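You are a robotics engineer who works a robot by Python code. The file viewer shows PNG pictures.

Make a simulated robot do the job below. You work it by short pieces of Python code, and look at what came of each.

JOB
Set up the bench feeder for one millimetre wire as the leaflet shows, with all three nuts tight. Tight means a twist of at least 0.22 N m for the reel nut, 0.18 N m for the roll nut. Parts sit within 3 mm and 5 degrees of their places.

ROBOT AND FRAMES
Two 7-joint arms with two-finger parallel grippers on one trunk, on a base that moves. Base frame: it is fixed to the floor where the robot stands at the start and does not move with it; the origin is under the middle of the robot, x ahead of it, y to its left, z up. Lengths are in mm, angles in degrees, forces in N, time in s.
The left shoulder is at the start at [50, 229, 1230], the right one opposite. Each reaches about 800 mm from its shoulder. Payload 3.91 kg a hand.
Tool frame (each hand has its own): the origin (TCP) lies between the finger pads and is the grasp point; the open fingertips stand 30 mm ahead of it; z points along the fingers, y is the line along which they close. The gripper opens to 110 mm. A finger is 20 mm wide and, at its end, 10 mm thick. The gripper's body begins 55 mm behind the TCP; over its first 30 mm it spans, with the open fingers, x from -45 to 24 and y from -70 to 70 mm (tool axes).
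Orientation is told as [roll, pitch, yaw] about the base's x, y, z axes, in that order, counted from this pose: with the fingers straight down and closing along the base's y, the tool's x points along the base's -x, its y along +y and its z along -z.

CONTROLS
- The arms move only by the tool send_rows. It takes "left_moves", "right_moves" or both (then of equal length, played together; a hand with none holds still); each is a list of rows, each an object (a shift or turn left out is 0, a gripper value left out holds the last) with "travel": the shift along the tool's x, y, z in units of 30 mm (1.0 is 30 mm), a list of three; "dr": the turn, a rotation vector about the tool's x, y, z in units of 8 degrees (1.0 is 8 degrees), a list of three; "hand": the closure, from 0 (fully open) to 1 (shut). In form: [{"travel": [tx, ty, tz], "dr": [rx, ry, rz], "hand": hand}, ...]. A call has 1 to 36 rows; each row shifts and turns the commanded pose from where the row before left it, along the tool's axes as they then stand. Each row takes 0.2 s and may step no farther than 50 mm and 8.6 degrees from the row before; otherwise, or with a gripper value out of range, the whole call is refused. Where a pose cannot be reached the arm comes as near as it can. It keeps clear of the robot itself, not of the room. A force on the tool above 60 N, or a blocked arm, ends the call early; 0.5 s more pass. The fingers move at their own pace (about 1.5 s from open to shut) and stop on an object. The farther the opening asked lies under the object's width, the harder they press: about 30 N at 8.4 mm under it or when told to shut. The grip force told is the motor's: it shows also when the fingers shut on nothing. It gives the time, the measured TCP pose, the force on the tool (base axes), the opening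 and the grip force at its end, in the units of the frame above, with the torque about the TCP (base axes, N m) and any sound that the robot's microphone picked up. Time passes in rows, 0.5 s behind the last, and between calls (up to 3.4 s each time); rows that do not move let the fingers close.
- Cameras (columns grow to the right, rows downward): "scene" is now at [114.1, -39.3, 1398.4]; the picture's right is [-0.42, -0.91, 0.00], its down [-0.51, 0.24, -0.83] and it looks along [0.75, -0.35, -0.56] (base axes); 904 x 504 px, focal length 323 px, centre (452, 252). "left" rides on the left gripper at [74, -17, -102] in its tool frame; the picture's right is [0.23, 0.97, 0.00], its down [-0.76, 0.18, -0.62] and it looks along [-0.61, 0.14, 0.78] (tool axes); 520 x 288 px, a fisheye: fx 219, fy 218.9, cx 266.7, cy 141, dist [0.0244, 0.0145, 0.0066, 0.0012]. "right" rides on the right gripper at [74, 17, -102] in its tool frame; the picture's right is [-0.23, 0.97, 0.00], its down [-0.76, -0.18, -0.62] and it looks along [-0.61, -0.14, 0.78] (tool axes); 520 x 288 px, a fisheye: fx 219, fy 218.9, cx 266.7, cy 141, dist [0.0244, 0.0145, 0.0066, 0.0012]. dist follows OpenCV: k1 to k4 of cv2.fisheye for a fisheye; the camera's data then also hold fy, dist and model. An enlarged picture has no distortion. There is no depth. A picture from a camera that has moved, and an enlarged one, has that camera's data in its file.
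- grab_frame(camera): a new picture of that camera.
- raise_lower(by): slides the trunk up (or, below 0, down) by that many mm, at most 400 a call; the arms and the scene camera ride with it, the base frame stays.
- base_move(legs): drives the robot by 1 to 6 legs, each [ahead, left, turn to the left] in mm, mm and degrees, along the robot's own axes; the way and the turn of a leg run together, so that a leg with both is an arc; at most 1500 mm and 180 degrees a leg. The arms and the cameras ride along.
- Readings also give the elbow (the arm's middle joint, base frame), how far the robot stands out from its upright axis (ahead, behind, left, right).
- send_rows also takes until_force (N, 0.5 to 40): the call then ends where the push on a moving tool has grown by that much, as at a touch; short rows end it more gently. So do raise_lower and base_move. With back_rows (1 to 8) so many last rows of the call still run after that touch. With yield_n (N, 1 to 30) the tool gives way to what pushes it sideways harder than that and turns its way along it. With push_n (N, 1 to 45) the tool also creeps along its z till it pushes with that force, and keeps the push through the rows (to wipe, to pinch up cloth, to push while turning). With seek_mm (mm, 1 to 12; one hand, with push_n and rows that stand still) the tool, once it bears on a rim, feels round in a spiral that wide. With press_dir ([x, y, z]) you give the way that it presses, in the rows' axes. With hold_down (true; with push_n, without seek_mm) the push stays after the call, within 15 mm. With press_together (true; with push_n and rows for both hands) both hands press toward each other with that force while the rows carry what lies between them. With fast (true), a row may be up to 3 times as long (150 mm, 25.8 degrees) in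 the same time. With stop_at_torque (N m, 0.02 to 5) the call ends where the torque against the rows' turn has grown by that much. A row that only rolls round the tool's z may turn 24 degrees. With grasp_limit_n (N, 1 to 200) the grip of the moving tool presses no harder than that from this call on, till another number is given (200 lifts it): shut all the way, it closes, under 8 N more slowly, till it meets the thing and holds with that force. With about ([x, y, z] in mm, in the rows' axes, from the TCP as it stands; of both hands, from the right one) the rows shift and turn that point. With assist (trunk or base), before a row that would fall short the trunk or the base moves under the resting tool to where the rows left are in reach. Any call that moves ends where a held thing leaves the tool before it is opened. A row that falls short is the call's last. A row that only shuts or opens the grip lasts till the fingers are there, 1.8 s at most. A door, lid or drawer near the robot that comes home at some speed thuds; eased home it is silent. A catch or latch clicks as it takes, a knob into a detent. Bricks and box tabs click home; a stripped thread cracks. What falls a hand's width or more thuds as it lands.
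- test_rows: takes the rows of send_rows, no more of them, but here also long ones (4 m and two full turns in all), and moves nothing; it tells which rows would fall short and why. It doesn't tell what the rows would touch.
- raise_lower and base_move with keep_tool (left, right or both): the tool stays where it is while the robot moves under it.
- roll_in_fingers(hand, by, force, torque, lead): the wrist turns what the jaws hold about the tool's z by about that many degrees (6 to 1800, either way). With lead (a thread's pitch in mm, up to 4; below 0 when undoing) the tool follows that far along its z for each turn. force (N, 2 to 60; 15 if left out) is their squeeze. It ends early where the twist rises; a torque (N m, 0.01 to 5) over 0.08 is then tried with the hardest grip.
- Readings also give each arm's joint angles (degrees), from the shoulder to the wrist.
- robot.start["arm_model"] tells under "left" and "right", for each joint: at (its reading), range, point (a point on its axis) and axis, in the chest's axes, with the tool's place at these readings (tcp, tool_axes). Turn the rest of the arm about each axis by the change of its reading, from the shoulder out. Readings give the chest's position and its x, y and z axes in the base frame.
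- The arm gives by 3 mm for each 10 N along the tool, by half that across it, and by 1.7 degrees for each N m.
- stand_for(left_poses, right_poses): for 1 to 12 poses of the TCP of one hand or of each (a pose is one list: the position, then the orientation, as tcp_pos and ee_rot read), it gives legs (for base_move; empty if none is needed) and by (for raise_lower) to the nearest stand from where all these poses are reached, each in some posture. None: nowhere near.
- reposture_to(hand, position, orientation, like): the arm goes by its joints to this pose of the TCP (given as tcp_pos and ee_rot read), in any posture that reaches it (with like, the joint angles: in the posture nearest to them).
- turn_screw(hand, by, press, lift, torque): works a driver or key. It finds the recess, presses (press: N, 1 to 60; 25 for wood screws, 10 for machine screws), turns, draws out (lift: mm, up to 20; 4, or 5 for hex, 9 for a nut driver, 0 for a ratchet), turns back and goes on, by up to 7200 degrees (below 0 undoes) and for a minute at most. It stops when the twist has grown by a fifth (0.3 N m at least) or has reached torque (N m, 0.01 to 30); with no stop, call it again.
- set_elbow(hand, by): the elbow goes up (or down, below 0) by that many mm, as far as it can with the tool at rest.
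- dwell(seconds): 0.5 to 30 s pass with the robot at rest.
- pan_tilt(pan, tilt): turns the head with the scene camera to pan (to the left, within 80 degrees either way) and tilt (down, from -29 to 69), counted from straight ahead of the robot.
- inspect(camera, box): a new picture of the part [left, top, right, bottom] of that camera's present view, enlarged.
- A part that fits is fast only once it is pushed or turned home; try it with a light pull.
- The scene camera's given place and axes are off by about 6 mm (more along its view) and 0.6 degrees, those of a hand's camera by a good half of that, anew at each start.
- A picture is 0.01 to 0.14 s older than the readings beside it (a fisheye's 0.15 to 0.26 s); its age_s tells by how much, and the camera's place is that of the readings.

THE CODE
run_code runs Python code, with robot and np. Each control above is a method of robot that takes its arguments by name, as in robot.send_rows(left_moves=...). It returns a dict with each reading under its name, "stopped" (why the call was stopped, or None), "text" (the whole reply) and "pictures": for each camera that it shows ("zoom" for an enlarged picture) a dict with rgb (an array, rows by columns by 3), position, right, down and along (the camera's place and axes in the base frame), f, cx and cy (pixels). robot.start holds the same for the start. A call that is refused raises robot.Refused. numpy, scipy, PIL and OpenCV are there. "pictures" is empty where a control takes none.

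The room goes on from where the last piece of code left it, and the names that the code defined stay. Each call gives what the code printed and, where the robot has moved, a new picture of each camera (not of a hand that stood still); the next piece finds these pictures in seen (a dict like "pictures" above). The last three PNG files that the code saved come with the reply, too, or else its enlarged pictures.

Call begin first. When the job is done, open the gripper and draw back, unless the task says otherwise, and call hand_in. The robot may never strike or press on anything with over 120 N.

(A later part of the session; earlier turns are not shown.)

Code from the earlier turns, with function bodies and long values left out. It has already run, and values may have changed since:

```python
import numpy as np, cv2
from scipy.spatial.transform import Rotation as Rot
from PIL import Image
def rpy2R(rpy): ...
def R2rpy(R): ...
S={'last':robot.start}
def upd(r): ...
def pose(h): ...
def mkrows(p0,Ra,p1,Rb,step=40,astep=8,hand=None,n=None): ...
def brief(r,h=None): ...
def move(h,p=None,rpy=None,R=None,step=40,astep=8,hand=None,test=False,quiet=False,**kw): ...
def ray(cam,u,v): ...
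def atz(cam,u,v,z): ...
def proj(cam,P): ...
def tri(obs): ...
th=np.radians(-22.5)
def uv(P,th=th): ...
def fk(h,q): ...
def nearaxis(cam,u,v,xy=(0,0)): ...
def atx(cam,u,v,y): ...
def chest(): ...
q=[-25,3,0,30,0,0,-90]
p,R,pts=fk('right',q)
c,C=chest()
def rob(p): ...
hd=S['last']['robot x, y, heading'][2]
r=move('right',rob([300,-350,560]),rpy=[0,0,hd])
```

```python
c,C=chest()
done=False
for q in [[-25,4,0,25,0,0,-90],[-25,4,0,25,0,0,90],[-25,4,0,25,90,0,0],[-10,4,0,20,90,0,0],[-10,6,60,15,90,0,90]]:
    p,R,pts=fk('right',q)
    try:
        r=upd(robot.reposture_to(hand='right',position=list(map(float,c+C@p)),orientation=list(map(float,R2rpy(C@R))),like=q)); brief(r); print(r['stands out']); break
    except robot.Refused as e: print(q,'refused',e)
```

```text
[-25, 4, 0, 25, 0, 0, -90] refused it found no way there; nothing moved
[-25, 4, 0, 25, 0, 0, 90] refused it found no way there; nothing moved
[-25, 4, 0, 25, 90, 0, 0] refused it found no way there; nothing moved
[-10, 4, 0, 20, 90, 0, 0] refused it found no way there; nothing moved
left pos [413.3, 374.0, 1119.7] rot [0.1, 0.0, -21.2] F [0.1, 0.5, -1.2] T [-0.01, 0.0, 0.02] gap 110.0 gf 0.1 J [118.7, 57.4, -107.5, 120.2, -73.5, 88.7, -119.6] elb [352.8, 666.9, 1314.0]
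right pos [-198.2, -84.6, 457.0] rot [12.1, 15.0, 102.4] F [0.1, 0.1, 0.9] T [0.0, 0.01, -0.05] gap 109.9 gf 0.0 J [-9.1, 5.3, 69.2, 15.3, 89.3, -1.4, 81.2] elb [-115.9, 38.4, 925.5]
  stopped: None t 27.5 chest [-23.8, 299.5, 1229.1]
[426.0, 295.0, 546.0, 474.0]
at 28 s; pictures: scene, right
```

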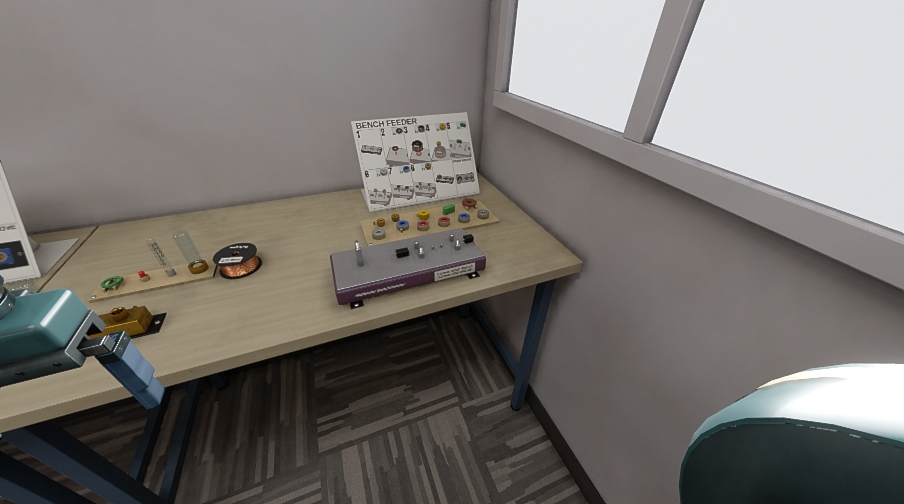

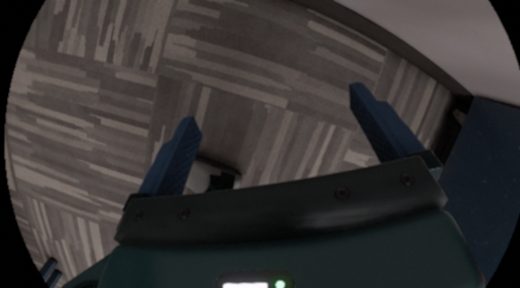

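```python
hd=S['last']['robot x, y, heading'][2]
print(S['last']['text'])
move('right',rob([-170,-270,470]),rpy=[0,0,hd+170],test=True)
move('right',rob([-170,-270,470]),rpy=[0,0,hd+90],test=True)
move('right',rob([-170,-270,470]),rpy=[0,0,hd+10],test=True)
```

```text
clock: 27.5
left_tcp_pos: [413.3, 374.0, 1119.7]
left_ee_rot: [0.1, 0.0, -21.2]
left_wrist_force: [0.1, 0.5, -1.2]
left_wrist_torque: [-0.01, 0.0, 0.02]
left_finger_gap: 110.0
left_gripper_force: 0.1
left_joint angles: [118.7, 57.4, -107.5, 120.2, -73.5, 88.7, -119.6]
left_elbow: [352.8, 666.9, 1314.0]
right_tcp_pos: [-198.2, -84.6, 457.0]
right_ee_rot: [12.1, 15.0, 102.4]
right_wrist_force: [0.1, 0.1, 0.9]
right_wrist_torque: [0.0, 0.01, -0.05]
right_finger_gap: 109.9
right_gripper_force: 0.0
right_joint angles: [-9.1, 5.3, 69.2, 15.3, 89.3, -1.4, 81.2]
right_elbow: [-115.9, 38.4, 925.5]
trunk travel left (down, up): [-449.0, 54.0]
robot x, y, heading: [-25.8, 299.6, -21.5]
stands out: [426.0, 295.0, 546.0, 474.0]
chest position: [-23.8, 299.5, 1229.1]
chest axes: [[0.9303, -0.3668, 0.0], [0.3668, 0.9303, 0.0], [0.0, 0.0, 1.0]]
head pan, tilt: [-22.0, 36.0]
right hand would fall short: row 4, 5, 6, 7 (row 4: the arm would meet the robot's body; short by 21.0 mm and 5.0 degrees; no clear posture reaches the last pose from here; it does with the base 100.0 mm ahead and 0.0 to the left and the trunk moved by -150.0; with assist the robot looks for a place from which the rows are in reach)
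right hand would fall short: row 5, 6 (row 5: the arm would meet the robot's body; short by 13.0 mm and 2.0 degrees; no clear posture reaches the last pose from here; it does with the base 100.0 mm ahead and 0.0 to the left and the trunk moved by -150.0; with assist the robot looks for a place from which the rows are in reach)
right hand would fall short: row 12, 13, 14, 15 (row 12: the arm would meet the robot's body; short by 7.0 mm and 4.0 degrees; no clear posture reaches the last pose from here; it does with the base 100.0 mm ahead and 0.0 to the left and the trunk moved by -150.0; with assist the robot looks for a place from which the rows are in reach)
at 28 s; pictures: scene
```

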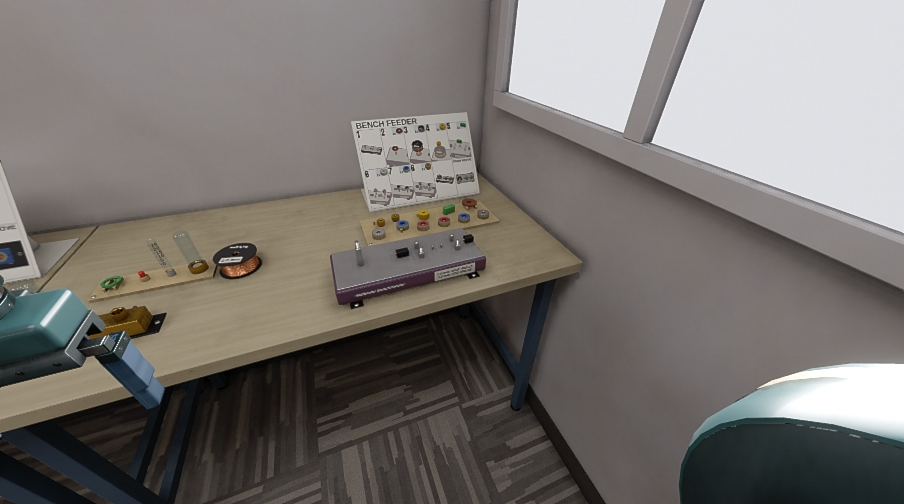

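```python
def testpath(h,wps):
    p0,Ra=pose(h); rows=[]
    for p,R in wps:
        rows+=mkrows(p0,Ra,p,R,step=48,astep=8.4); p0,Ra=np.array(p,float),R
    return robot.test_rows(**{h+'_moves':rows})['text'][:200]
for pp in [[-200,-330,500],[-250,-310,520],[-300,-290,560],[-350,-270,600],[-100,-340,470]]:
    for yw in [90,170]:
        print(pp,yw,testpath('right',[(rob([pp[0],-400,pp[2]]),rpy2R([0,0,hd+yw])),(rob(pp),rpy2R([0,0,hd+yw]))]))
```

```text
[-200, -330, 500] 90 right hand would fall short: row 5 (row 5: the arm is stretched; short by 25.0 mm and 5.0 degrees; another posture of the arm reaches the last pose; with assist the robot looks for a place from which 
[-200, -330, 500] 170 right hand would fall short: row 6, 7 (row 6: the arm is stretched; short by 15.0 mm and 4.0 degrees; another posture of the arm reaches the last pose; with assist the robot looks for a place from whi
[-250, -310, 520] 90 right hand would fall short: row 5 (row 5: joint 4 at its end (1 is at the shoulder); short by 36.0 mm and 6.0 degrees; another posture of the arm reaches the last pose; with assist the robot looks fo
[-250, -310, 520] 170 right hand would fall short: row 6, 7 (row 6: the arm is stretched; short by 24.0 mm and 5.0 degrees; another posture of the arm reaches the last pose; with assist the robot looks for a place from whi
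[-300, -290, 560] 90 right hand would fall short: row 7 (row 7: the arm is stretched; short by 22.0 mm and 3.0 degrees; another posture of the arm reaches the last pose; with assist the robot looks for a place from which 
[-300, -290, 560] 170 right hand would fall short: row 7 (row 7: the arm is stretched; short by 23.0 mm and 4.0 degrees; another posture of the arm reaches the last pose; with assist the robot looks for a place from which 
[-350, -270, 600] 90 right hand would fall short: row 8 (row 8: the arm is stretched; short by 12.0 mm and 1.0 degrees; another posture of the arm reaches the last pose; with assist the robot looks for a place from which 
[-350, -270, 600] 170 right hand would fall short: row 8 (row 8: joint 4 at its end (1 is at the shoulder); short by 23.0 mm and 3.0 degrees; another posture of the arm reaches the last pose; with assist the robot looks fo
[-100, -340, 470] 90 every row is in reach
[-100, -340, 470] 170 right hand would fall short: row 9 (row 9: the arm would meet the robot's body; short by 14.0 mm and 0.0 degrees; no clear posture reaches the last pose from here; it does with the base 100.0 mm ahead
at 28 s; pictures: scene
```

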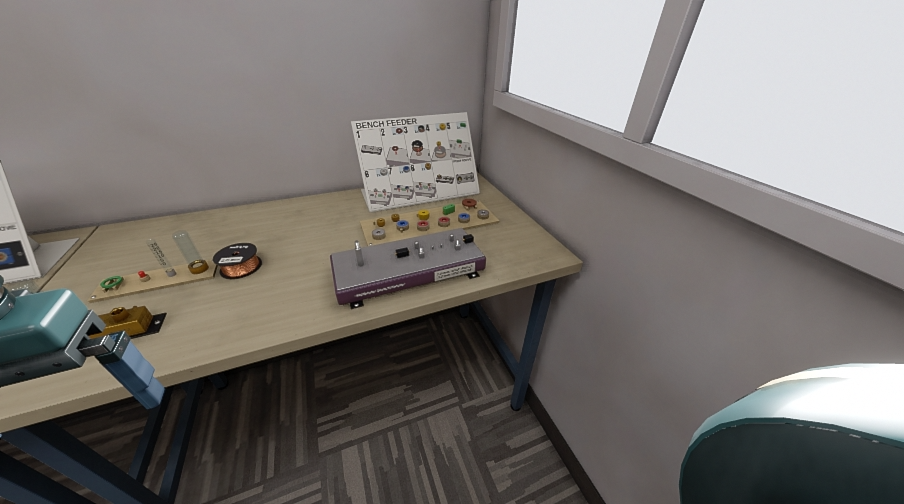

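```python
Rr=rpy2R([0,0,hd+100])
wps=[(rob([-100,-400,510]),Rr),(rob([-260,-315,560]),Rr)]
t=testpath('right',wps); print(t)
if t.startswith('every'):
    for p,R in wps: r=move('right',p,R=R)
    print(r['stands out'])
```

```text
every row is in reach
right pos [-263.1, -33.8, 508.5] rot [0.2, -0.2, 78.2] F [-0.4, 0.7, -0.3] T [0.0, 0.02, 0.0] gap 109.9 gf 0.1 J [-2.7, -1.8, 123.9, 46.4, 4.1, -46.6, 133.5] elb [-89.2, 71.2, 919.4]
  stopped: None t 30.7 chest [-23.7, 299.6, 1229.2]
right pos [-367.1, 79.0, 555.4] rot [-0.1, 0.1, 78.3] F [0.5, -0.7, -0.4] T [-0.03, 0.02, -0.01] gap 109.9 gf 0.0 J [-10.8, -3.1, 146.3, 48.6, 10.4, -56.4, 107.2] elb [-129.7, 98.8, 929.7]
  stopped: None t 32.5 chest [-23.7, 299.5, 1229.1]
[426.0, 309.0, 546.0, 431.0]
at 33 s; pictures: scene, right
```

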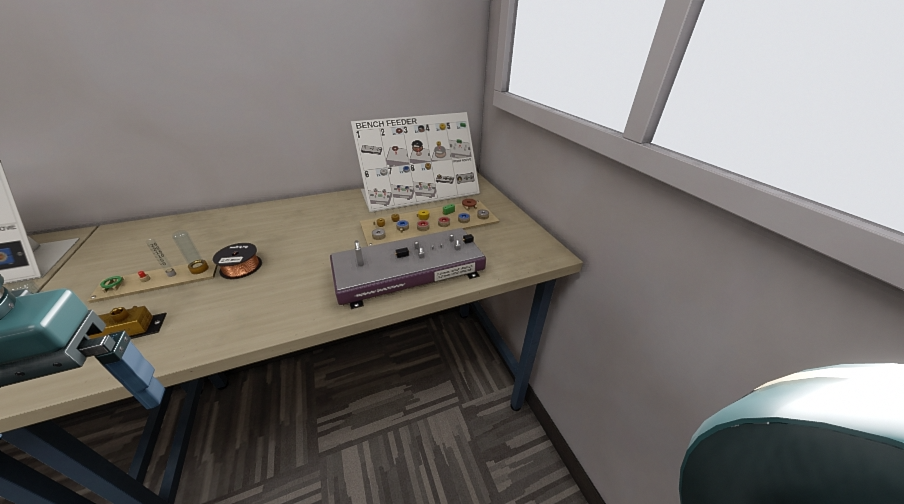

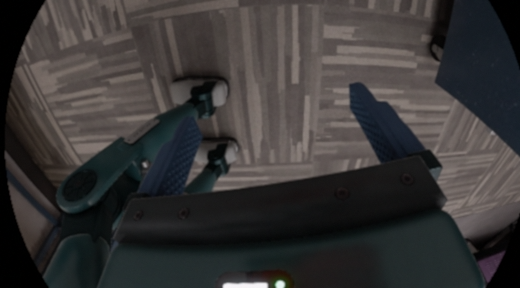

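```python
def xy(P,th=th):
    c,s=np.cos(th),np.sin(th); return np.array([c*P[0]-s*P[1],s*P[0]+c*P[1],P[2] if len(P)>2 else 0.])
def where():
    x,y,h=S['last']['robot x, y, heading']; q=uv([x,y,0]); return q[0],q[1],h-np.degrees(th)
def goto(u,v,h=None,**kw):
    x,y,hd=S['last']['robot x, y, heading']
    legs=[]
    if h is not None:
        dh=h+np.degrees(th)-hd
        if abs(dh)>1.5:
            r=upd(robot.base_move(legs=[[0,0,float(dh)]],**kw))
            if r['stopped']: brief(r); return r
            x,y,hd=S['last']['robot x, y, heading']
    d=xy([u,v,0])[:2]-[x,y]; a=np.radians(hd)
    leg=[float(d@[np.cos(a),np.sin(a)]),float(d@[-np.sin(a),np.cos(a)]),0]
    r=upd(robot.base_move(legs=[leg],**kw)); print('at',np.array(where()),r['stopped'],r['stands out']); return r
r=goto(190,50,-27); brief(r)
r=upd(robot.pan_tilt(pan=18,tilt=40))
```

```text
at [180.59  52.4  -27.2 ] None [425.0, 309.0, 546.0, 431.0]
left pos [608.8, -160.0, 1120.4] rot [0.0, -0.1, -49.0] F [-0.6, 0.0, -0.3] T [-0.04, 0.05, 0.02] gap 110.0 gf 0.1 J [118.7, 57.4, -107.5, 120.2, -73.5, 88.7, -119.6] elb [692.7, 132.1, 1314.4]
right pos [-217.3, -56.8, 554.8] rot [-0.2, 0.2, 50.6] F [-0.2, 0.7, -0.4] T [-0.03, 0.0, 0.01] gap 109.9 gf 0.1 J [-10.7, -3.1, 146.2, 48.7, 10.3, -56.4, 107.3] elb [2.8, -151.8, 926.6]
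  stopped: None t 36.9 chest [187.6, -21.9, 1228.0]
at 38 s; pictures: scene, right, left
```

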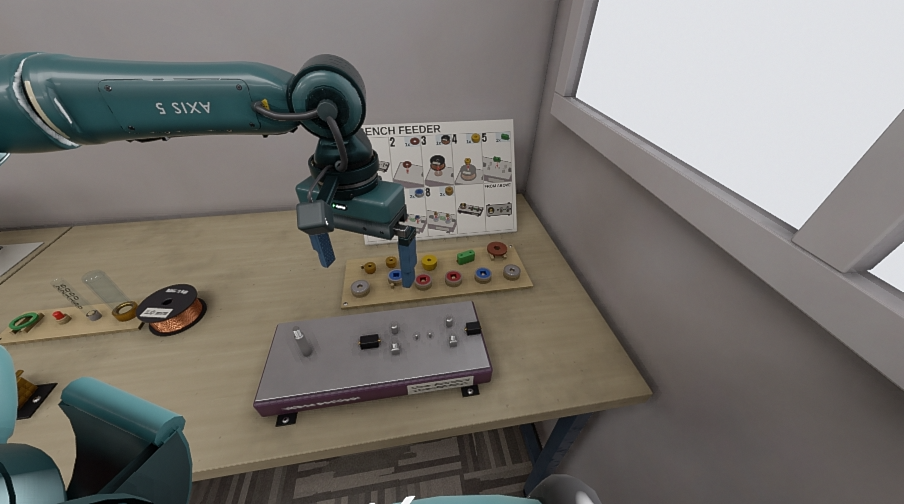

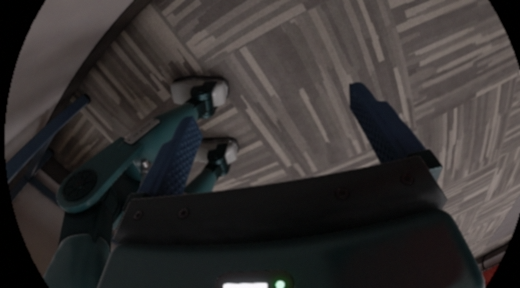

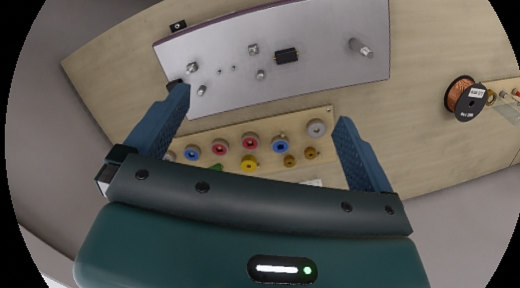

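```python
Y0=np.degrees(th)
r=move('left',xy([700,430,1080]),rpy=[0,0,Y0])
a=robot.inspect(camera='scene',box=[352,115,522,190])
b=robot.inspect(camera='scene',box=[356,178,522,250])
c_=robot.inspect(camera='scene',box=[335,235,545,315])
```

```text
left pos [810.1, 127.3, 1077.0] rot [-0.1, 0.2, -22.5] F [0.1, 0.0, -0.3] T [0.02, 0.0, -0.04] gap 110.0 gf 0.1 J [118.2, 104.0, -104.3, 100.4, -94.1, 104.2, -156.4] elb [596.0, 324.2, 1198.1]
  stopped: None t 40.7 chest [187.9, -23.3, 1227.0]
at 41 s; pictures: scene, left, 070_zoom.png, 071_zoom.png, 072_zoom.png
```

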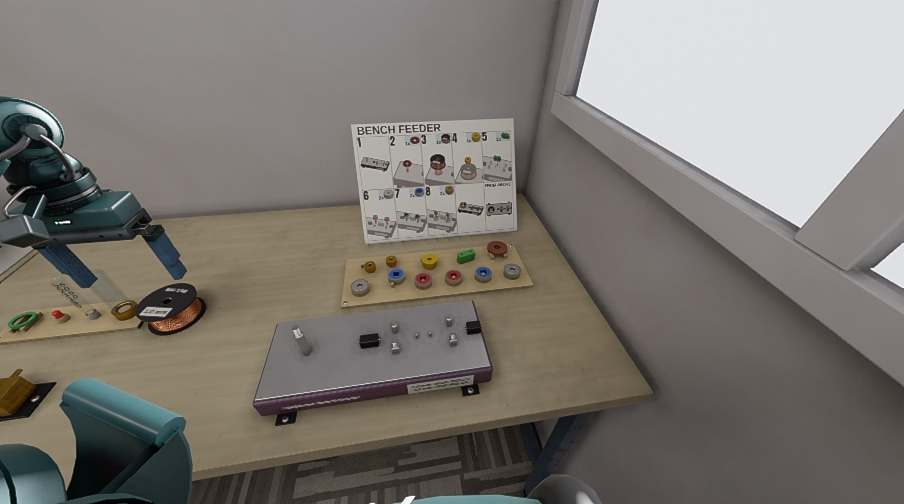

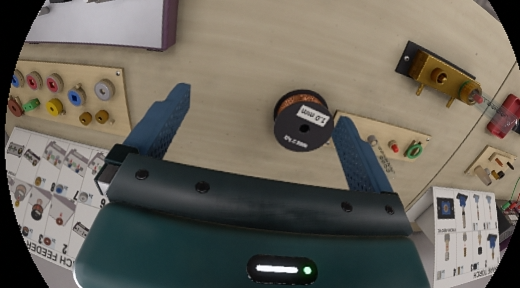

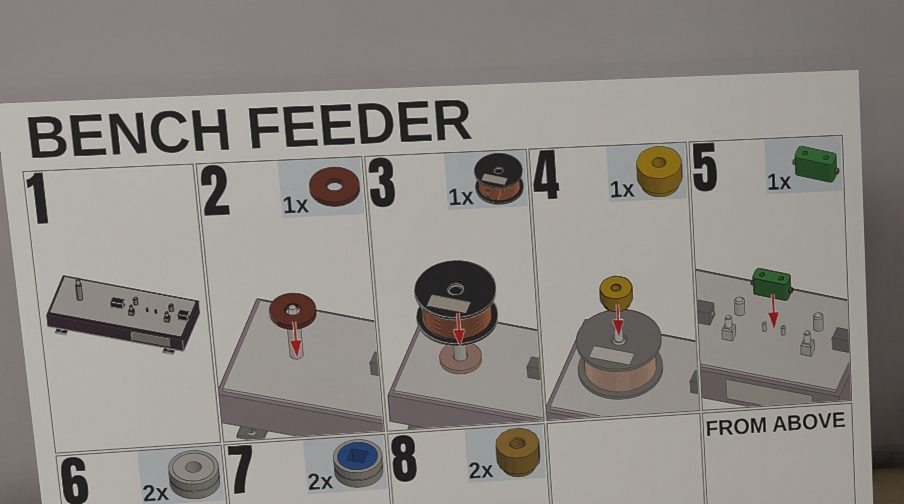

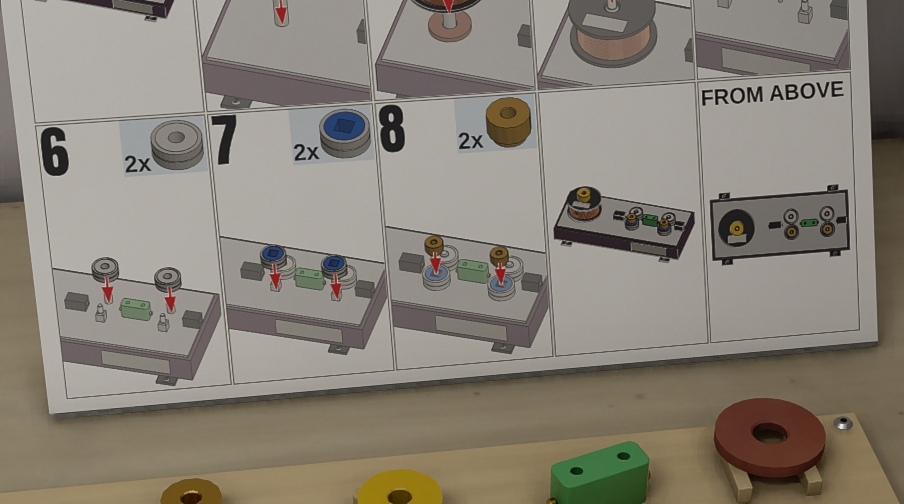

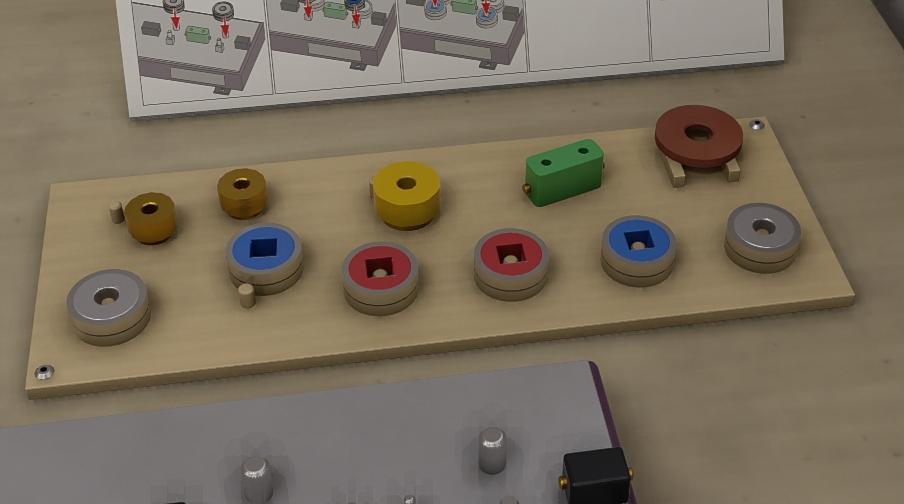

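```python
import pickle,os
scA=seen['scene']; scZ=c_['pictures']['zoom']
def tpose():
    p,R=pose('left'); return uv(p),R
def go(P,yaw=None,pitch=0,roll=0,quiet=True,settle=True,**kw):
    """P in table coords; yaw relative to the table"""
    if yaw is None: R=pose('left')[1]
    else: R=rpy2R([roll,pitch,Y0+yaw])
    r=move('left',xy(P),R=R,quiet=True,**kw)
    if r['stopped'] or not quiet: brief(r,'left')
    return r
def status(r=None):
    r=r or S['last']; p=uv(r['left_tcp_pos']); e=np.array(r['left_ee_rot'])-[0,0,Y0]
    print('TCP',p,'rot',e,'F',uv(r['left_wrist_force']),'T',uv(r['left_wrist_torque']),'gap',r['left_finger_gap'],'gf',r['left_gripper_force'],'J',np.round(r['left_joint angles']),'stop',r['stopped'])
    extra=[l for l in r['text'].split('\n') if not l.split(':')[0] in r]
    if extra: print('   ',extra)
def snap(P=None,size=130,cam='left',wait=True,px=None):
    """zoom picture centred on table point P"""
    if wait: upd(robot.dwell(seconds=0.6))
    g=robot.grab_frame(camera=cam); upd(g); c=g['pictures'][cam]
    if px is None: px=proj(c,xy(P))
    H,W=c['rgb'].shape[:2]
    hw=size/2; hh=size/2 if cam!='scene' else size/2*504/904
    box=[max(0,px[0]-hw),max(0,px[1]-hh),min(W,px[0]+hw),min(H,px[1]+hh)]
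    z=robot.inspect(camera=cam,box=[int(round(b)) for b in box]); upd(z)
    z=dict(z['pictures']['zoom']); z['tcp'],z['R']=pose('left'); z['cam']=cam; z['full']=c; z['J']=S['last']['left_joint angles']
    return z
def sheet(ims,name,cols=2):
    ims=[i['rgb'] if isinstance(i,dict) else i for i in ims]
    h=max(i.shape[0] for i in ims); w=max(i.shape[1] for i in ims); rows=(len(ims)+cols-1)//cols
    out=np.zeros((rows*h,cols*w,3),np.uint8)
    for k,i in enumerate(ims): out[(k//cols)*h:(k//cols)*h+i.shape[0],(k%cols)*w:(k%cols)*w+i.shape[1]]=i
    Image.fromarray(out).save(name)
CAL=[]
go([660,200,1060],0)
PC=[645,22,895]
for yaw in [0,90,180]:
    go([645,22,1000],yaw); 
    z=snap(PC,170); CAL.append(z); status()
print({k:v for k,v in z.items() if k not in('rgb','full')})
sheet(CAL,'a.png',cols=3)
```

```text
TCP [ 644.81   25.28 1003.1 ] rot [ 0.  -0.3  0.1] F [-0.08  0.18 -0.4 ] T [ 0.01  0.   -0.02] gap 110.0 gf 0.1 J [ 104.   44. -115.  111.  -86.   73.  -90.] stop None
TCP [ 647.34   19.95 1000.9 ] rot [ 0.1 -0.1 89.7] F [-0.2 -0.3 -0.4] T [ 0.   -0.01  0.  ] gap 110.0 gf 0.0 J [ 106.   43. -116.  110.  -84.   72.   -0.] stop None
TCP [645.01  22.44 999.8 ] rot [  0.2  -0.1 179.9] F [ 0.37  0.15 -0.2 ] T [ 0.01  0.02 -0.01] gap 110.0 gf 0.1 J [ 108.   43. -120.  110.  -83.   69.   90.] stop None
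{'position': array([ 680.2, -237.8, 1100.1]), 'right': array([-0.17, -0.99,  0.  ]), 'down': array([-0.77,  0.13,  0.62]), 'along': array([-0.62,  0.1 , -0.78]), 'f': 553.6, 'cx': 255.5, 'cy': 456.0, 'age_s': 0.192, 'tcp': array([ 604.5, -226.1,  999.8]), 'R': array([[ 0.92, -0.38, -0.  ],
       [-0.38, -0.92, -0.  ],
       [-0.  ,  0.  , -1.  ]]), 'cam': 'left', 'J': [107.6, 42.7, -119.5, 110.5, -83.4, 69.3, 89.9]}
at 51 s; pictures: scene, left, a.png
```

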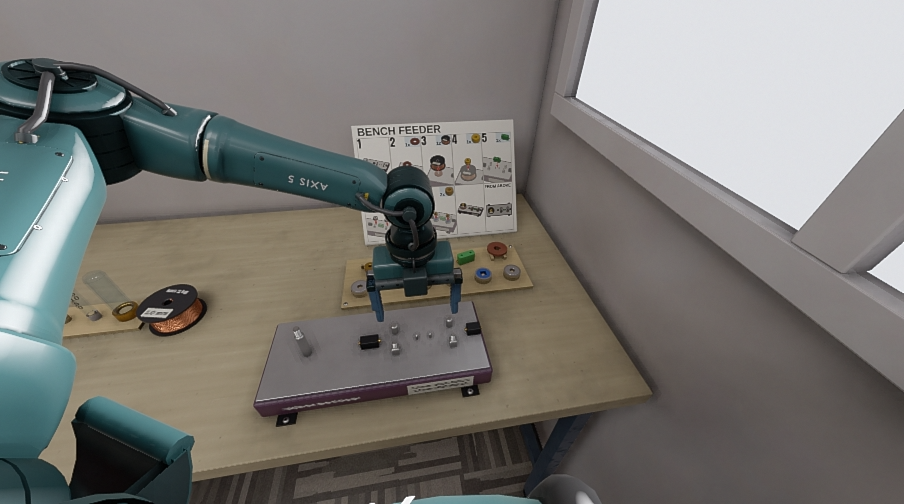

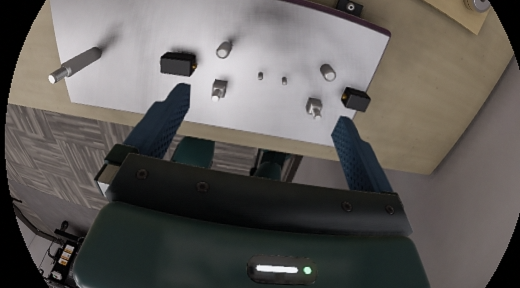

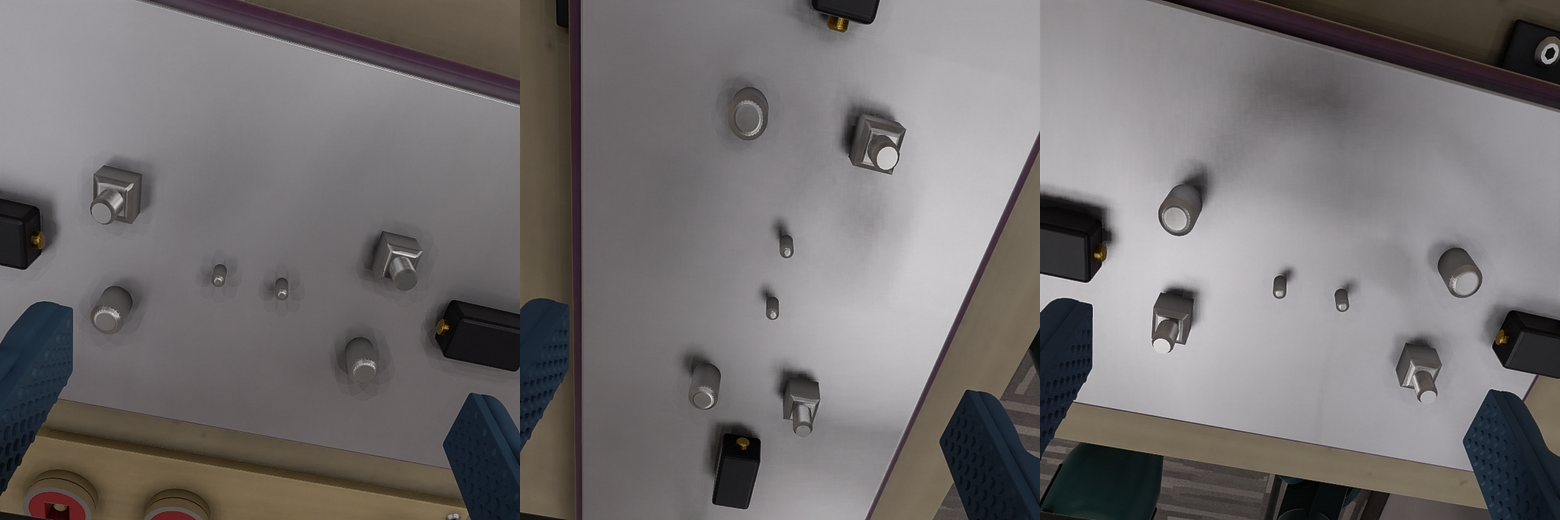

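```python
o=[[(105,212),(405,276),(108,317),(364,371)],[(887-520,158),(803-520,427),(747-520,118),(704-520,398)],[(1428-1040,394),(1162-1040,344),(1465-1040,281),(1177-1040,217)]]
names=['studR','studL','postR','postL']
F={}
for k,n in enumerate(names):
    P,e=tri([(CAL[i],*o[i][k]) for i in range(3)]); F[n]=uv(P); print(n,uv(P),e)
V=[]
def two():
    a=snap((F['studR']+F['postR'])/2,87); b=snap((F['studL']+F['postL'])/2,87,wait=False); V.extend([a,b]); status()
two()
go([645,22,1070],180); two()
go([645,22,1000],250); two()
go([645,22,1000],90); two()
go([645,22,1000],0); two()
go([645,22,1070],0); two()
go([665,22,990],0,pitch=20); two()
go([625,22,1000],0,pitch=-18); two()
sheet([cv2.resize(v['rgb'],(390,390),interpolation=cv2.INTER_AREA) for v in V],'a.png',cols=4)
```

```text
studR [625.84 -29.76 930.63] [0.3, 0.16, 0.42]
studL [624.42  64.64 929.81] [0.71, 0.83, 0.34]
postR [664.93 -29.51 920.59] [0.7, 1.01, 0.58]
postL [663.88  64.94 922.21] [0.35, 0.48, 0.27]
TCP [645.1   22.48 999.8 ] rot [  0.2  -0.1 179.9] F [ 0.78  0.21 -0.3 ] T [-0.    0.01  0.02] gap 110.0 gf 0.2 J [ 108.   43. -120.  110.  -83.   69.   90.] stop None
TCP [ 644.72   21.57 1069.6 ] rot [  0.2  -0.1 179.9] F [-0.09 -0.04  0.4 ] T [ 0.01  0.01 -0.04] gap 110.0 gf 0.1 J [ 116.   44. -116.  111.  -75.   77.   88.] stop None
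TCP [ 644.65   21.75 1000.7 ] rot [   0.1    0.4 -109.9] F [ 0.11  0.26 -0.1 ] T [ 0.01 -0.02 -0.03] gap 110.0 gf 0.0 J [ 112.   40. -125.  111.  -81.   66.  160.] stop None
TCP [ 644.18   23.4  1000.6 ] rot [-0.2  0.2 90.3] F [ 0.48 -0.12  0.  ] T [0.03 0.03 0.02] gap 110.0 gf 0.0 J [ 107.   43. -118.  111.  -84.   70.    1.] stop None
TCP [645.55  21.15 999.3 ] rot [-0.1  0.1 -0.1] F [-0.59 -0.14  0.2 ] T [-0.02 -0.02  0.02] gap 110.0 gf 0.0 J [ 105.   44. -116.  110.  -85.   72.  -90.] stop None
TCP [ 647.86   21.57 1073.2 ] rot [-0.1  0.1 -0.1] F [-0.08  0.18 -0.3 ] T [-0.01 -0.02  0.03] gap 110.0 gf 0.0 J [ 112.   45. -111.  110.  -77.   80.  -92.] stop None
TCP [664.81  24.04 987.9 ] rot [ 0.4 19.8  0. ] F [ 0.13 -0.05  0.1 ] T [-0.02  0.   -0.02] gap 110.0 gf 0.1 J [  96.   42. -111.   91.  -66.   80. -110.] stop None
TCP [ 622.82   21.91 1000.6 ] rot [ -0.4 -17.7   0. ] F [0.55 0.23 0.8 ] T [-0.03 -0.01 -0.01] gap 110.0 gf 0.1 J [ 108.   40. -121.  124. -107.   73.  -67.] stop None
at 70 s; pictures: scene, left, a.png
```

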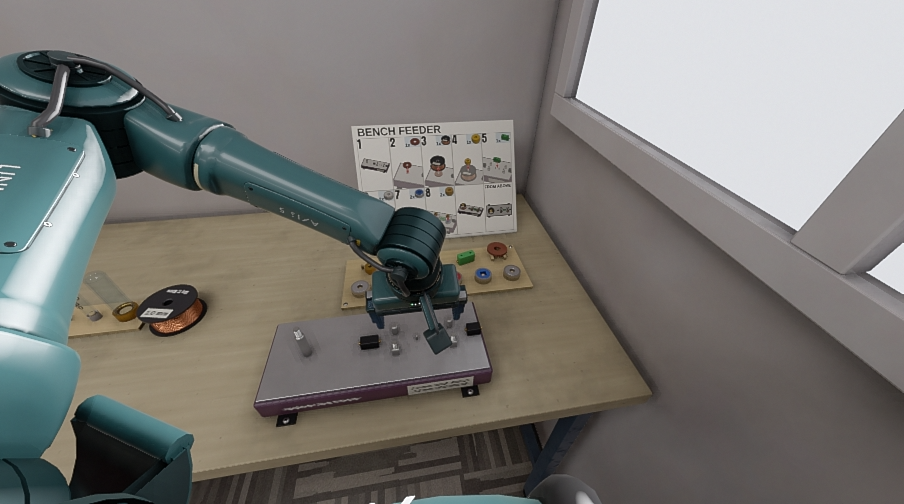

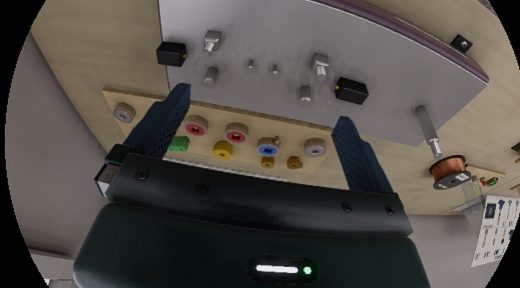

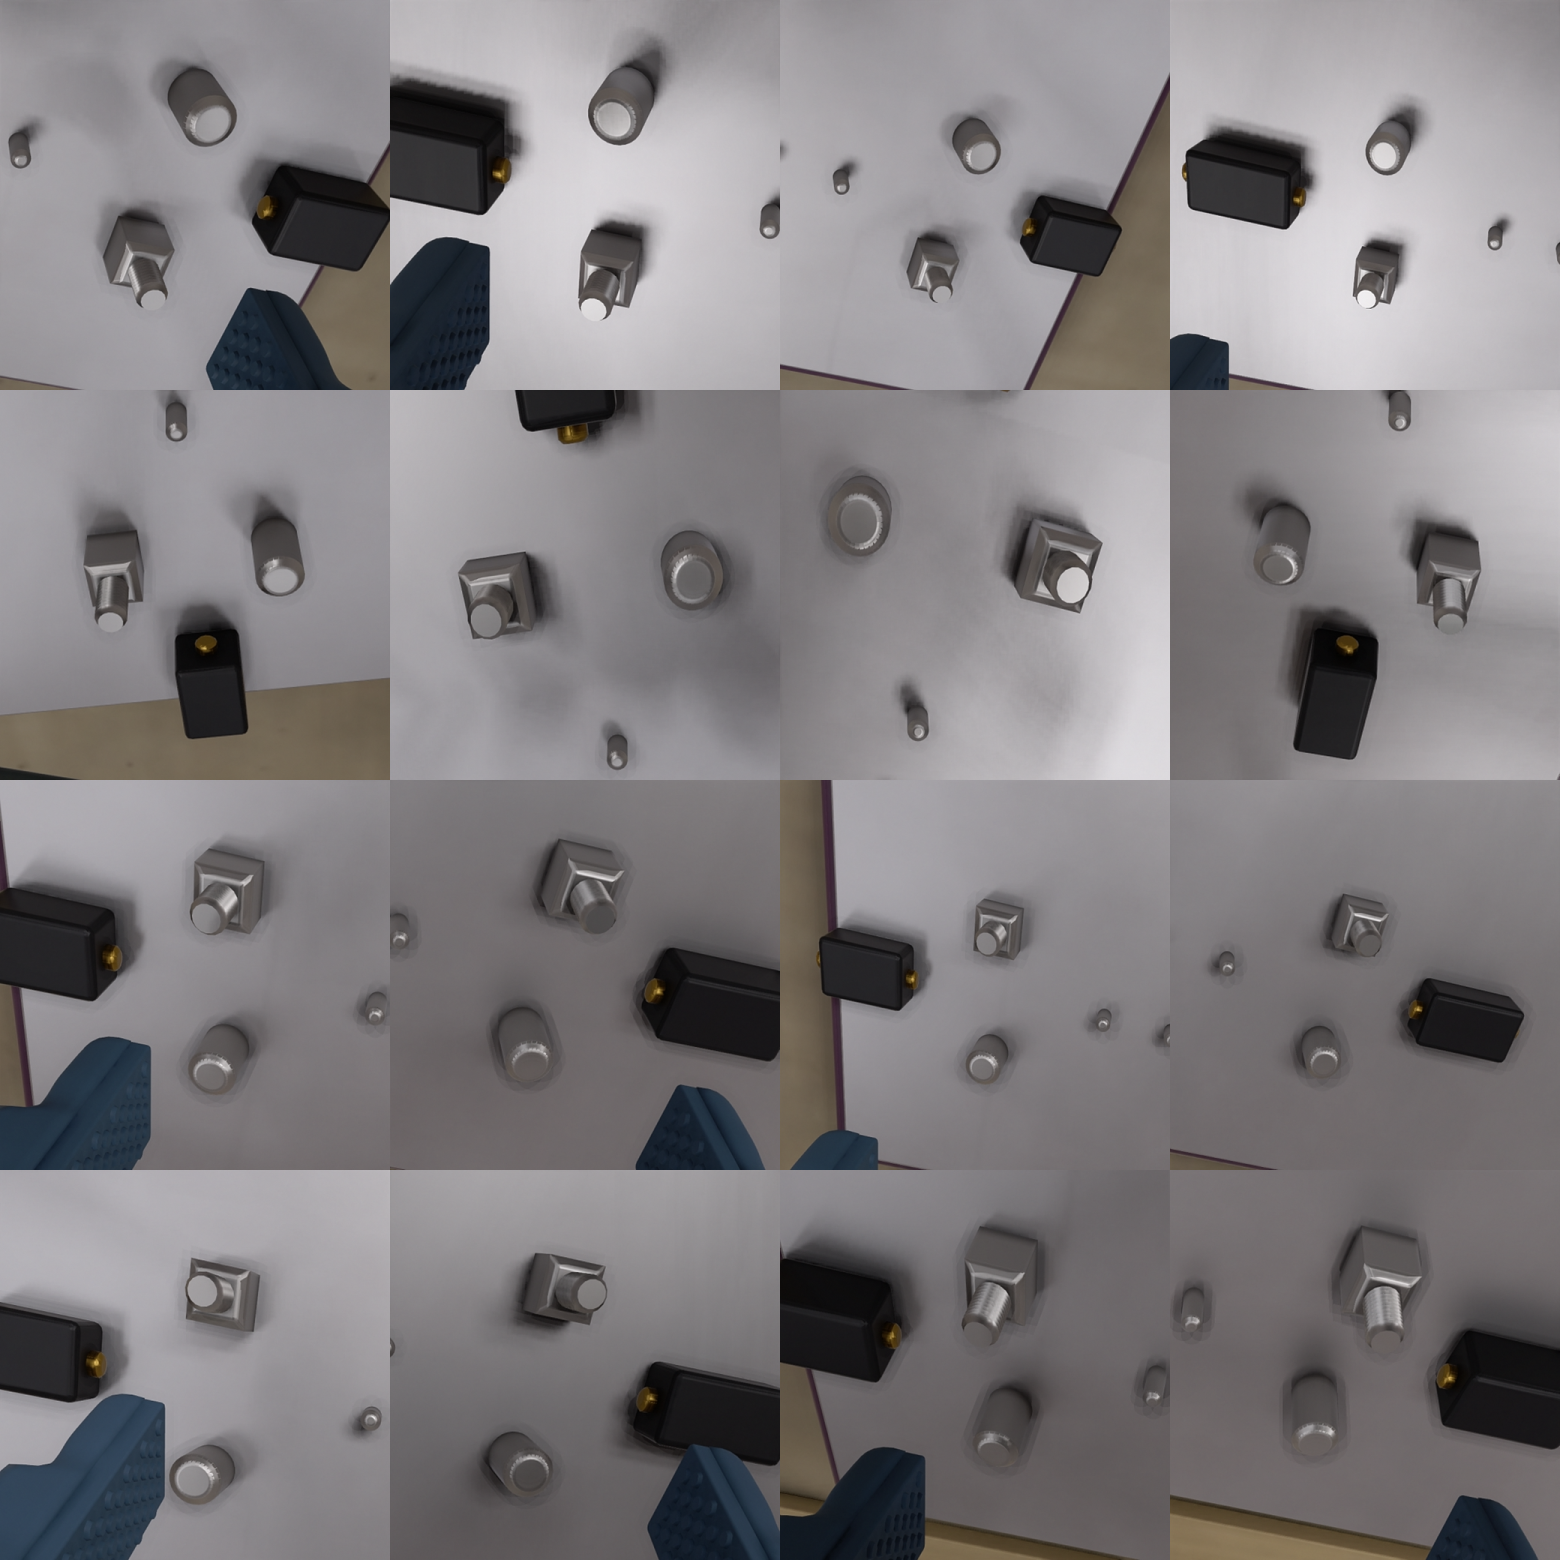

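```python
from scipy.optimize import least_squares, minimize
from scipy import ndimage as ndi
Tm=Rot.from_rotvec([0,0,th]).as_matrix()   # table -> base
CORR=np.zeros(6)
def fix(z,corr=None):
    corr=CORR if corr is None else corr
    if z.get('cam')!='left': return z
    R=z['R']; dR=R@Rot.from_rotvec(np.radians(corr[3:])).as_matrix()@R.T
    o=dict(z); o['position']=np.array(z['position'])+R@corr[:3]
    for k in('right','down','along'): o[k]=dR@np.array(z[k])
    o['cam']='fixed'
    return o
def projN(cam,P):
    q=np.asarray(P,float)@Tm.T-cam['position']; x,y,z=q@cam['right'],q@cam['down'],q@cam['along']
    if cam.get('model')=='fisheye':
        r=np.hypot(x,y); t=np.arctan2(r,z); k=cam['dist']; td=t*(1+k[0]*t**2+k[1]*t**4+k[2]*t**6+k[3]*t**8)
        return np.stack([cam['cx']+cam['f']*td*x/r, cam['cy']+cam['fy']*td*y/r],-1)
    return np.stack([cam['cx']+cam['f']*x/z,cam['cy']+cam.get('fy',cam['f'])*y/z],-1)
PO=0.0
def ortho(cam,C,half,res):
    """top view: picture up = +u, left = +v"""
    n=int(round(2*half/res)); g=(np.arange(n)-(n-1)/2)*res
    P=np.stack([C[0]-g[:,None]+0*g[None,:],C[1]-g[None,:]+0*g[:,None],np.full((n,n),C[2])],-1)
    px=projN(fix(cam),P).astype(np.float32)-PO
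    return cv2.remap(cam['rgb'],px[...,0],px[...,1],cv2.INTER_CUBIC)
def circfit(cam,C,r0,search=2.0,dr=0.4,res=0.05,arc=None):
    half=r0+search+dr+1.5; im=ortho(cam,C,half,res); n=im.shape[0]
    g=cv2.GaussianBlur(im.astype(np.float32),(0,0),0.1/res)
    gx=cv2.Sobel(g,cv2.CV_32F,1,0,ksize=3); gy=cv2.Sobel(g,cv2.CV_32F,0,1,ksize=3)
    a=np.linspace(0,2*np.pi,90,endpoint=False)
    if arc is not None: a=np.radians(np.linspace(arc[0],arc[1],90))
    ca,sa=np.cos(a),np.sin(a)
    def sc(p):
        p=np.atleast_2d(p)
        X=((n-1)/2+(p[:,0:1]+p[:,2:3]*ca)/res).astype(np.float32); Y=((n-1)/2+(p[:,1:2]+p[:,2:3]*sa)/res).astype(np.float32)
        d=cv2.remap(gx,X,Y,cv2.INTER_LINEAR)*ca[None,:,None]+cv2.remap(gy,X,Y,cv2.INTER_LINEAR)*sa[None,:,None]
        return np.sqrt(np.linalg.norm(d,axis=-1)+1).mean(1)
    st=max(0.1,search/20)
    s=np.arange(-search,search+1e-6,st); rs=np.arange(r0-dr,r0+dr+1e-6,max(0.1,dr/6))
    G=np.array(np.meshgrid(s,s,rs)).reshape(3,-1).T
    v=np.concatenate([sc(G[i:i+20000]) for i in range(0,len(G),20000)]); p=G[v.argmax()]
    if dr>0: p=minimize(lambda p:-sc(p)[0],p,method='Nelder-Mead',options=dict(initial_simplex=p+np.vstack([np.zeros(3),np.eye(3)*0.08]),xatol=0.005)).x
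    else:
        p2=minimize(lambda q:-sc([q[0],q[1],r0])[0],p[:2],method='Nelder-Mead',options=dict(initial_simplex=p[:2]+np.vstack([np.zeros(2),np.eye(2)*0.08]),xatol=0.005)).x; p=np.r_[p2,r0]
    P=np.array([C[0]-p[1],C[1]-p[0],C[2]])
    vis=im.copy()
    for t in a[::3]: cv2.circle(vis,(int((n-1)/2+(p[0]+p[2]*np.cos(t))/res),int((n-1)/2+(p[1]+p[2]*np.sin(t))/res)),1,(0,255,0),-1)
    return P,p[2],projN(fix(cam),P),vis
OBS=[];vis=[]
for i,z in enumerate(V):
    s='RL'[i%2]
    for n,r0 in (('stud'+s,2.7),('post'+s,3.7)):
        P,rr,px,vv=circfit(z,F[n],r0,search=2.2,dr=0.4); OBS.append((i,n,px)); vis.append(cv2.resize(vv,(190,190),interpolation=cv2.INTER_AREA)); print(i,n,P-F[n],round(rr,2))
sheet(vis,'a.png',cols=8)
```

```text
0 studR [-1.19 -0.98  0.  ] 2.83
0 postR [-1.05 -1.13  0.  ] 4.16
1 studL [-1.24  0.13  0.  ] 2.84
1 postL [-0.62  0.17  0.  ] 3.39
2 studR [1.67 1.32 0.  ] 3.11
2 postR [-2.75 -2.16  0.  ] 3.77
3 studL [2.12 0.2  0.  ] 2.82
3 postL [-2.5   0.94  0.  ] 3.45
4 studR [1.98 1.01 0.  ] 2.26
4 postR [-0.77 -2.67  0.  ] 4.9
5 studL [-0.43 -2.11  0.  ] 2.87
5 postL [ 0.  -1.6  0. ] 3.37
6 studR [ 0.34 -0.03  0.  ] 2.88
6 postR [1.3  0.26 0.  ] 3.43
7 studL [0.53 2.41 0.  ] 2.85
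7 postL [1.06 1.51 0.  ] 3.36
8 studR [ 1.71 -1.76  0.  ] 2.82
8 postR [ 2.09 -1.88  0.  ] 3.84
9 studL [2.21 0.01 0.  ] 2.93
9 postL [ 1.98 -0.35  0.  ] 3.81
10 studR [-1.72  1.41  0.  ] 2.31
10 postR [ 3.01 -1.97  0.  ] 4.49
11 studL [-1.8 -1.6  0. ] 2.28
11 postL [ 2.71 -0.23  0.  ] 3.89
12 studR [-0.02  1.58  0.  ] 2.46
12 postR [-2.3   1.71  0.  ] 3.39
13 studL [ 2.4  -1.82  0.  ] 2.95
13 postL [ 2.01 -2.32  0.  ] 4.11
14 studR [-2.15  0.29  0.  ] 2.23
14 postR [ 1.98 -1.53  0.  ] 3.3
15 studL [-2.09 -0.99  0.  ] 2.29
15 postL [1.08 0.1  0.  ] 4.02
at 70 s; pictures: a.png
```

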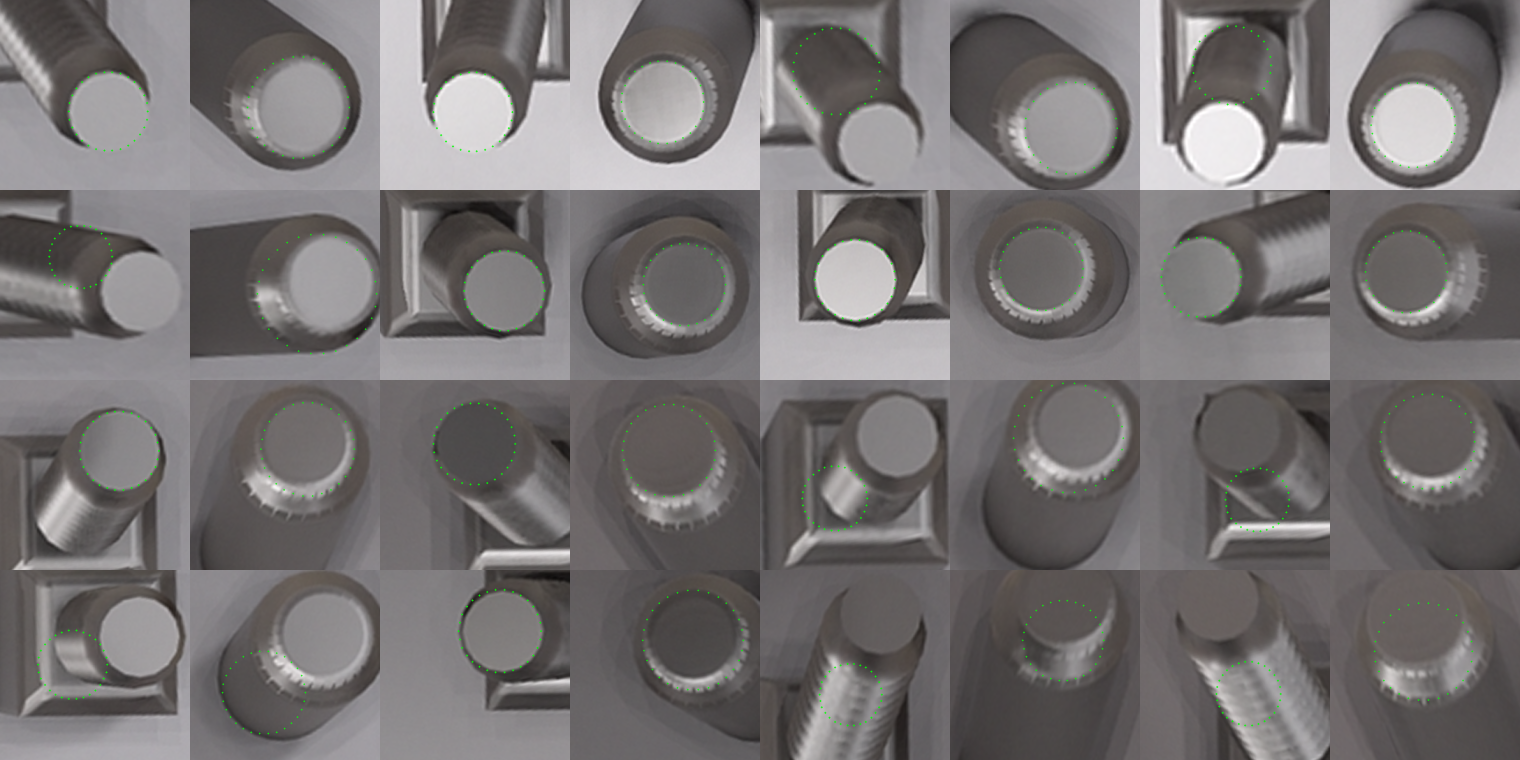

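```python
man=[((153,298),(208,123)),((594,308),(613,118)),((940,294),(981,154)),((1366,298),(1385,154)),((110,621),(280,579)),((485,620),(693,577)),((1072,585),(858,520)),((1451,622),(1278,569)),((207,917),(210,1075)),((599,918),(531,1064)),((988,944),(984,1068)),((1368,945),(1323,1063)),((201,1291),(194,1479)),((592,1294),(531,1476)),((978,1333),(994,1452)),((1385,1341),(1315,1442))]
OBS=[]
for i,m in enumerate(man):
    for n,p in zip(('stud','post'),m): OBS.append((i,n+'RL'[i%2],(np.array(p)%390)*520/390))
def solve(OBS):
    def res(x):
        out=[]
        for i,n,px in OBS:
            P=x[6+3*names.index(n):][:3]; c=fix(V[i],x[:6])
            d=(xy(P)-c['position'])@c['along']
            out.append((projN(c,P)-px)*d/c['f'])
        return np.r_[np.ravel(out),x[:3]/3*0.15,x[3:6]/0.4*0.15]
    s=least_squares(res,np.r_[CORR,np.ravel([F[n] for n in names])],loss='soft_l1',f_scale=0.3)
    return s
s=solve(OBS); CORR=s.x[:6]
for k,n in enumerate(names): F[n]=s.x[6+3*k:][:3]
print(CORR,F,np.std(s.fun[:-6]))
OBS=[];vis=[]
for i,z in enumerate(V):
    sd='RL'[i%2]
    for n,r0 in (('stud'+sd,2.85),('post'+sd,3.4)):
        P,rr,px,vv=circfit(z,F[n],r0,search=0.5,dr=0); OBS.append((i,n,px)); vis.append(cv2.resize(vv,(190,190),interpolation=cv2.INTER_AREA))
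s=solve(OBS); CORR=s.x[:6]
for k,n in enumerate(names): F[n]=s.x[6+3*k:][:3]
print(CORR,F,np.std(s.fun[:-6])); print(s.fun[:-6].reshape(-1,8))
print(np.sqrt(np.diag(np.linalg.inv(s.jac.T@s.jac)))*0.15)
sheet(vis,'a.png',cols=8)
```

```text
[-0.05 -2.51 -3.1  -0.26  0.7  -1.35] {'studR': array([627.08, -32.38, 930.56]), 'studL': array([623.71,  64.28, 930.77]), 'postR': array([667.09, -31.16, 920.69]), 'postL': array([663.86,  66.01, 921.38])} 0.5628538773758196
[ 1.99 -2.73 -5.64 -0.37  0.48 -1.  ] {'studR': array([626.18, -33.44, 930.57]), 'studL': array([623.61,  65.27, 930.74]), 'postR': array([667.26, -32.29, 920.96]), 'postL': array([664.2 ,  66.41, 921.34])} 0.36559619509081326
[[ 0.25  0.28 -0.24  0.02 -0.12  0.43  0.01  0.34]
 [ 0.08 -0.56  0.1   0.12  0.04 -0.43  0.21 -0.46]
 [-0.42  0.11 -0.48 -0.22 -0.03 -0.39 -0.43 -0.25]
 [ 0.06 -0.19  0.21 -0.08  0.06 -0.23  0.25  0.01]
 [-0.25 -0.24 -0.57  0.31 -0.23 -0.15 -0.08  0.19]
 [ 0.3  -0.04 -0.04  0.38 -0.05  0.2   0.    0.21]
 [ 0.57  0.5   0.26  0.9   1.17 -0.55  0.85  0.16]
 [ 0.17  0.11 -0.09 -0.24 -0.35  0.19 -0.99 -0.28]]
[0.55 0.69 0.71 0.06 0.08 0.46 0.47 0.29 0.33 0.36 0.25 0.36 0.46 0.29
 0.36 0.36 0.25 0.38]
at 70 s; pictures: a.png
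```

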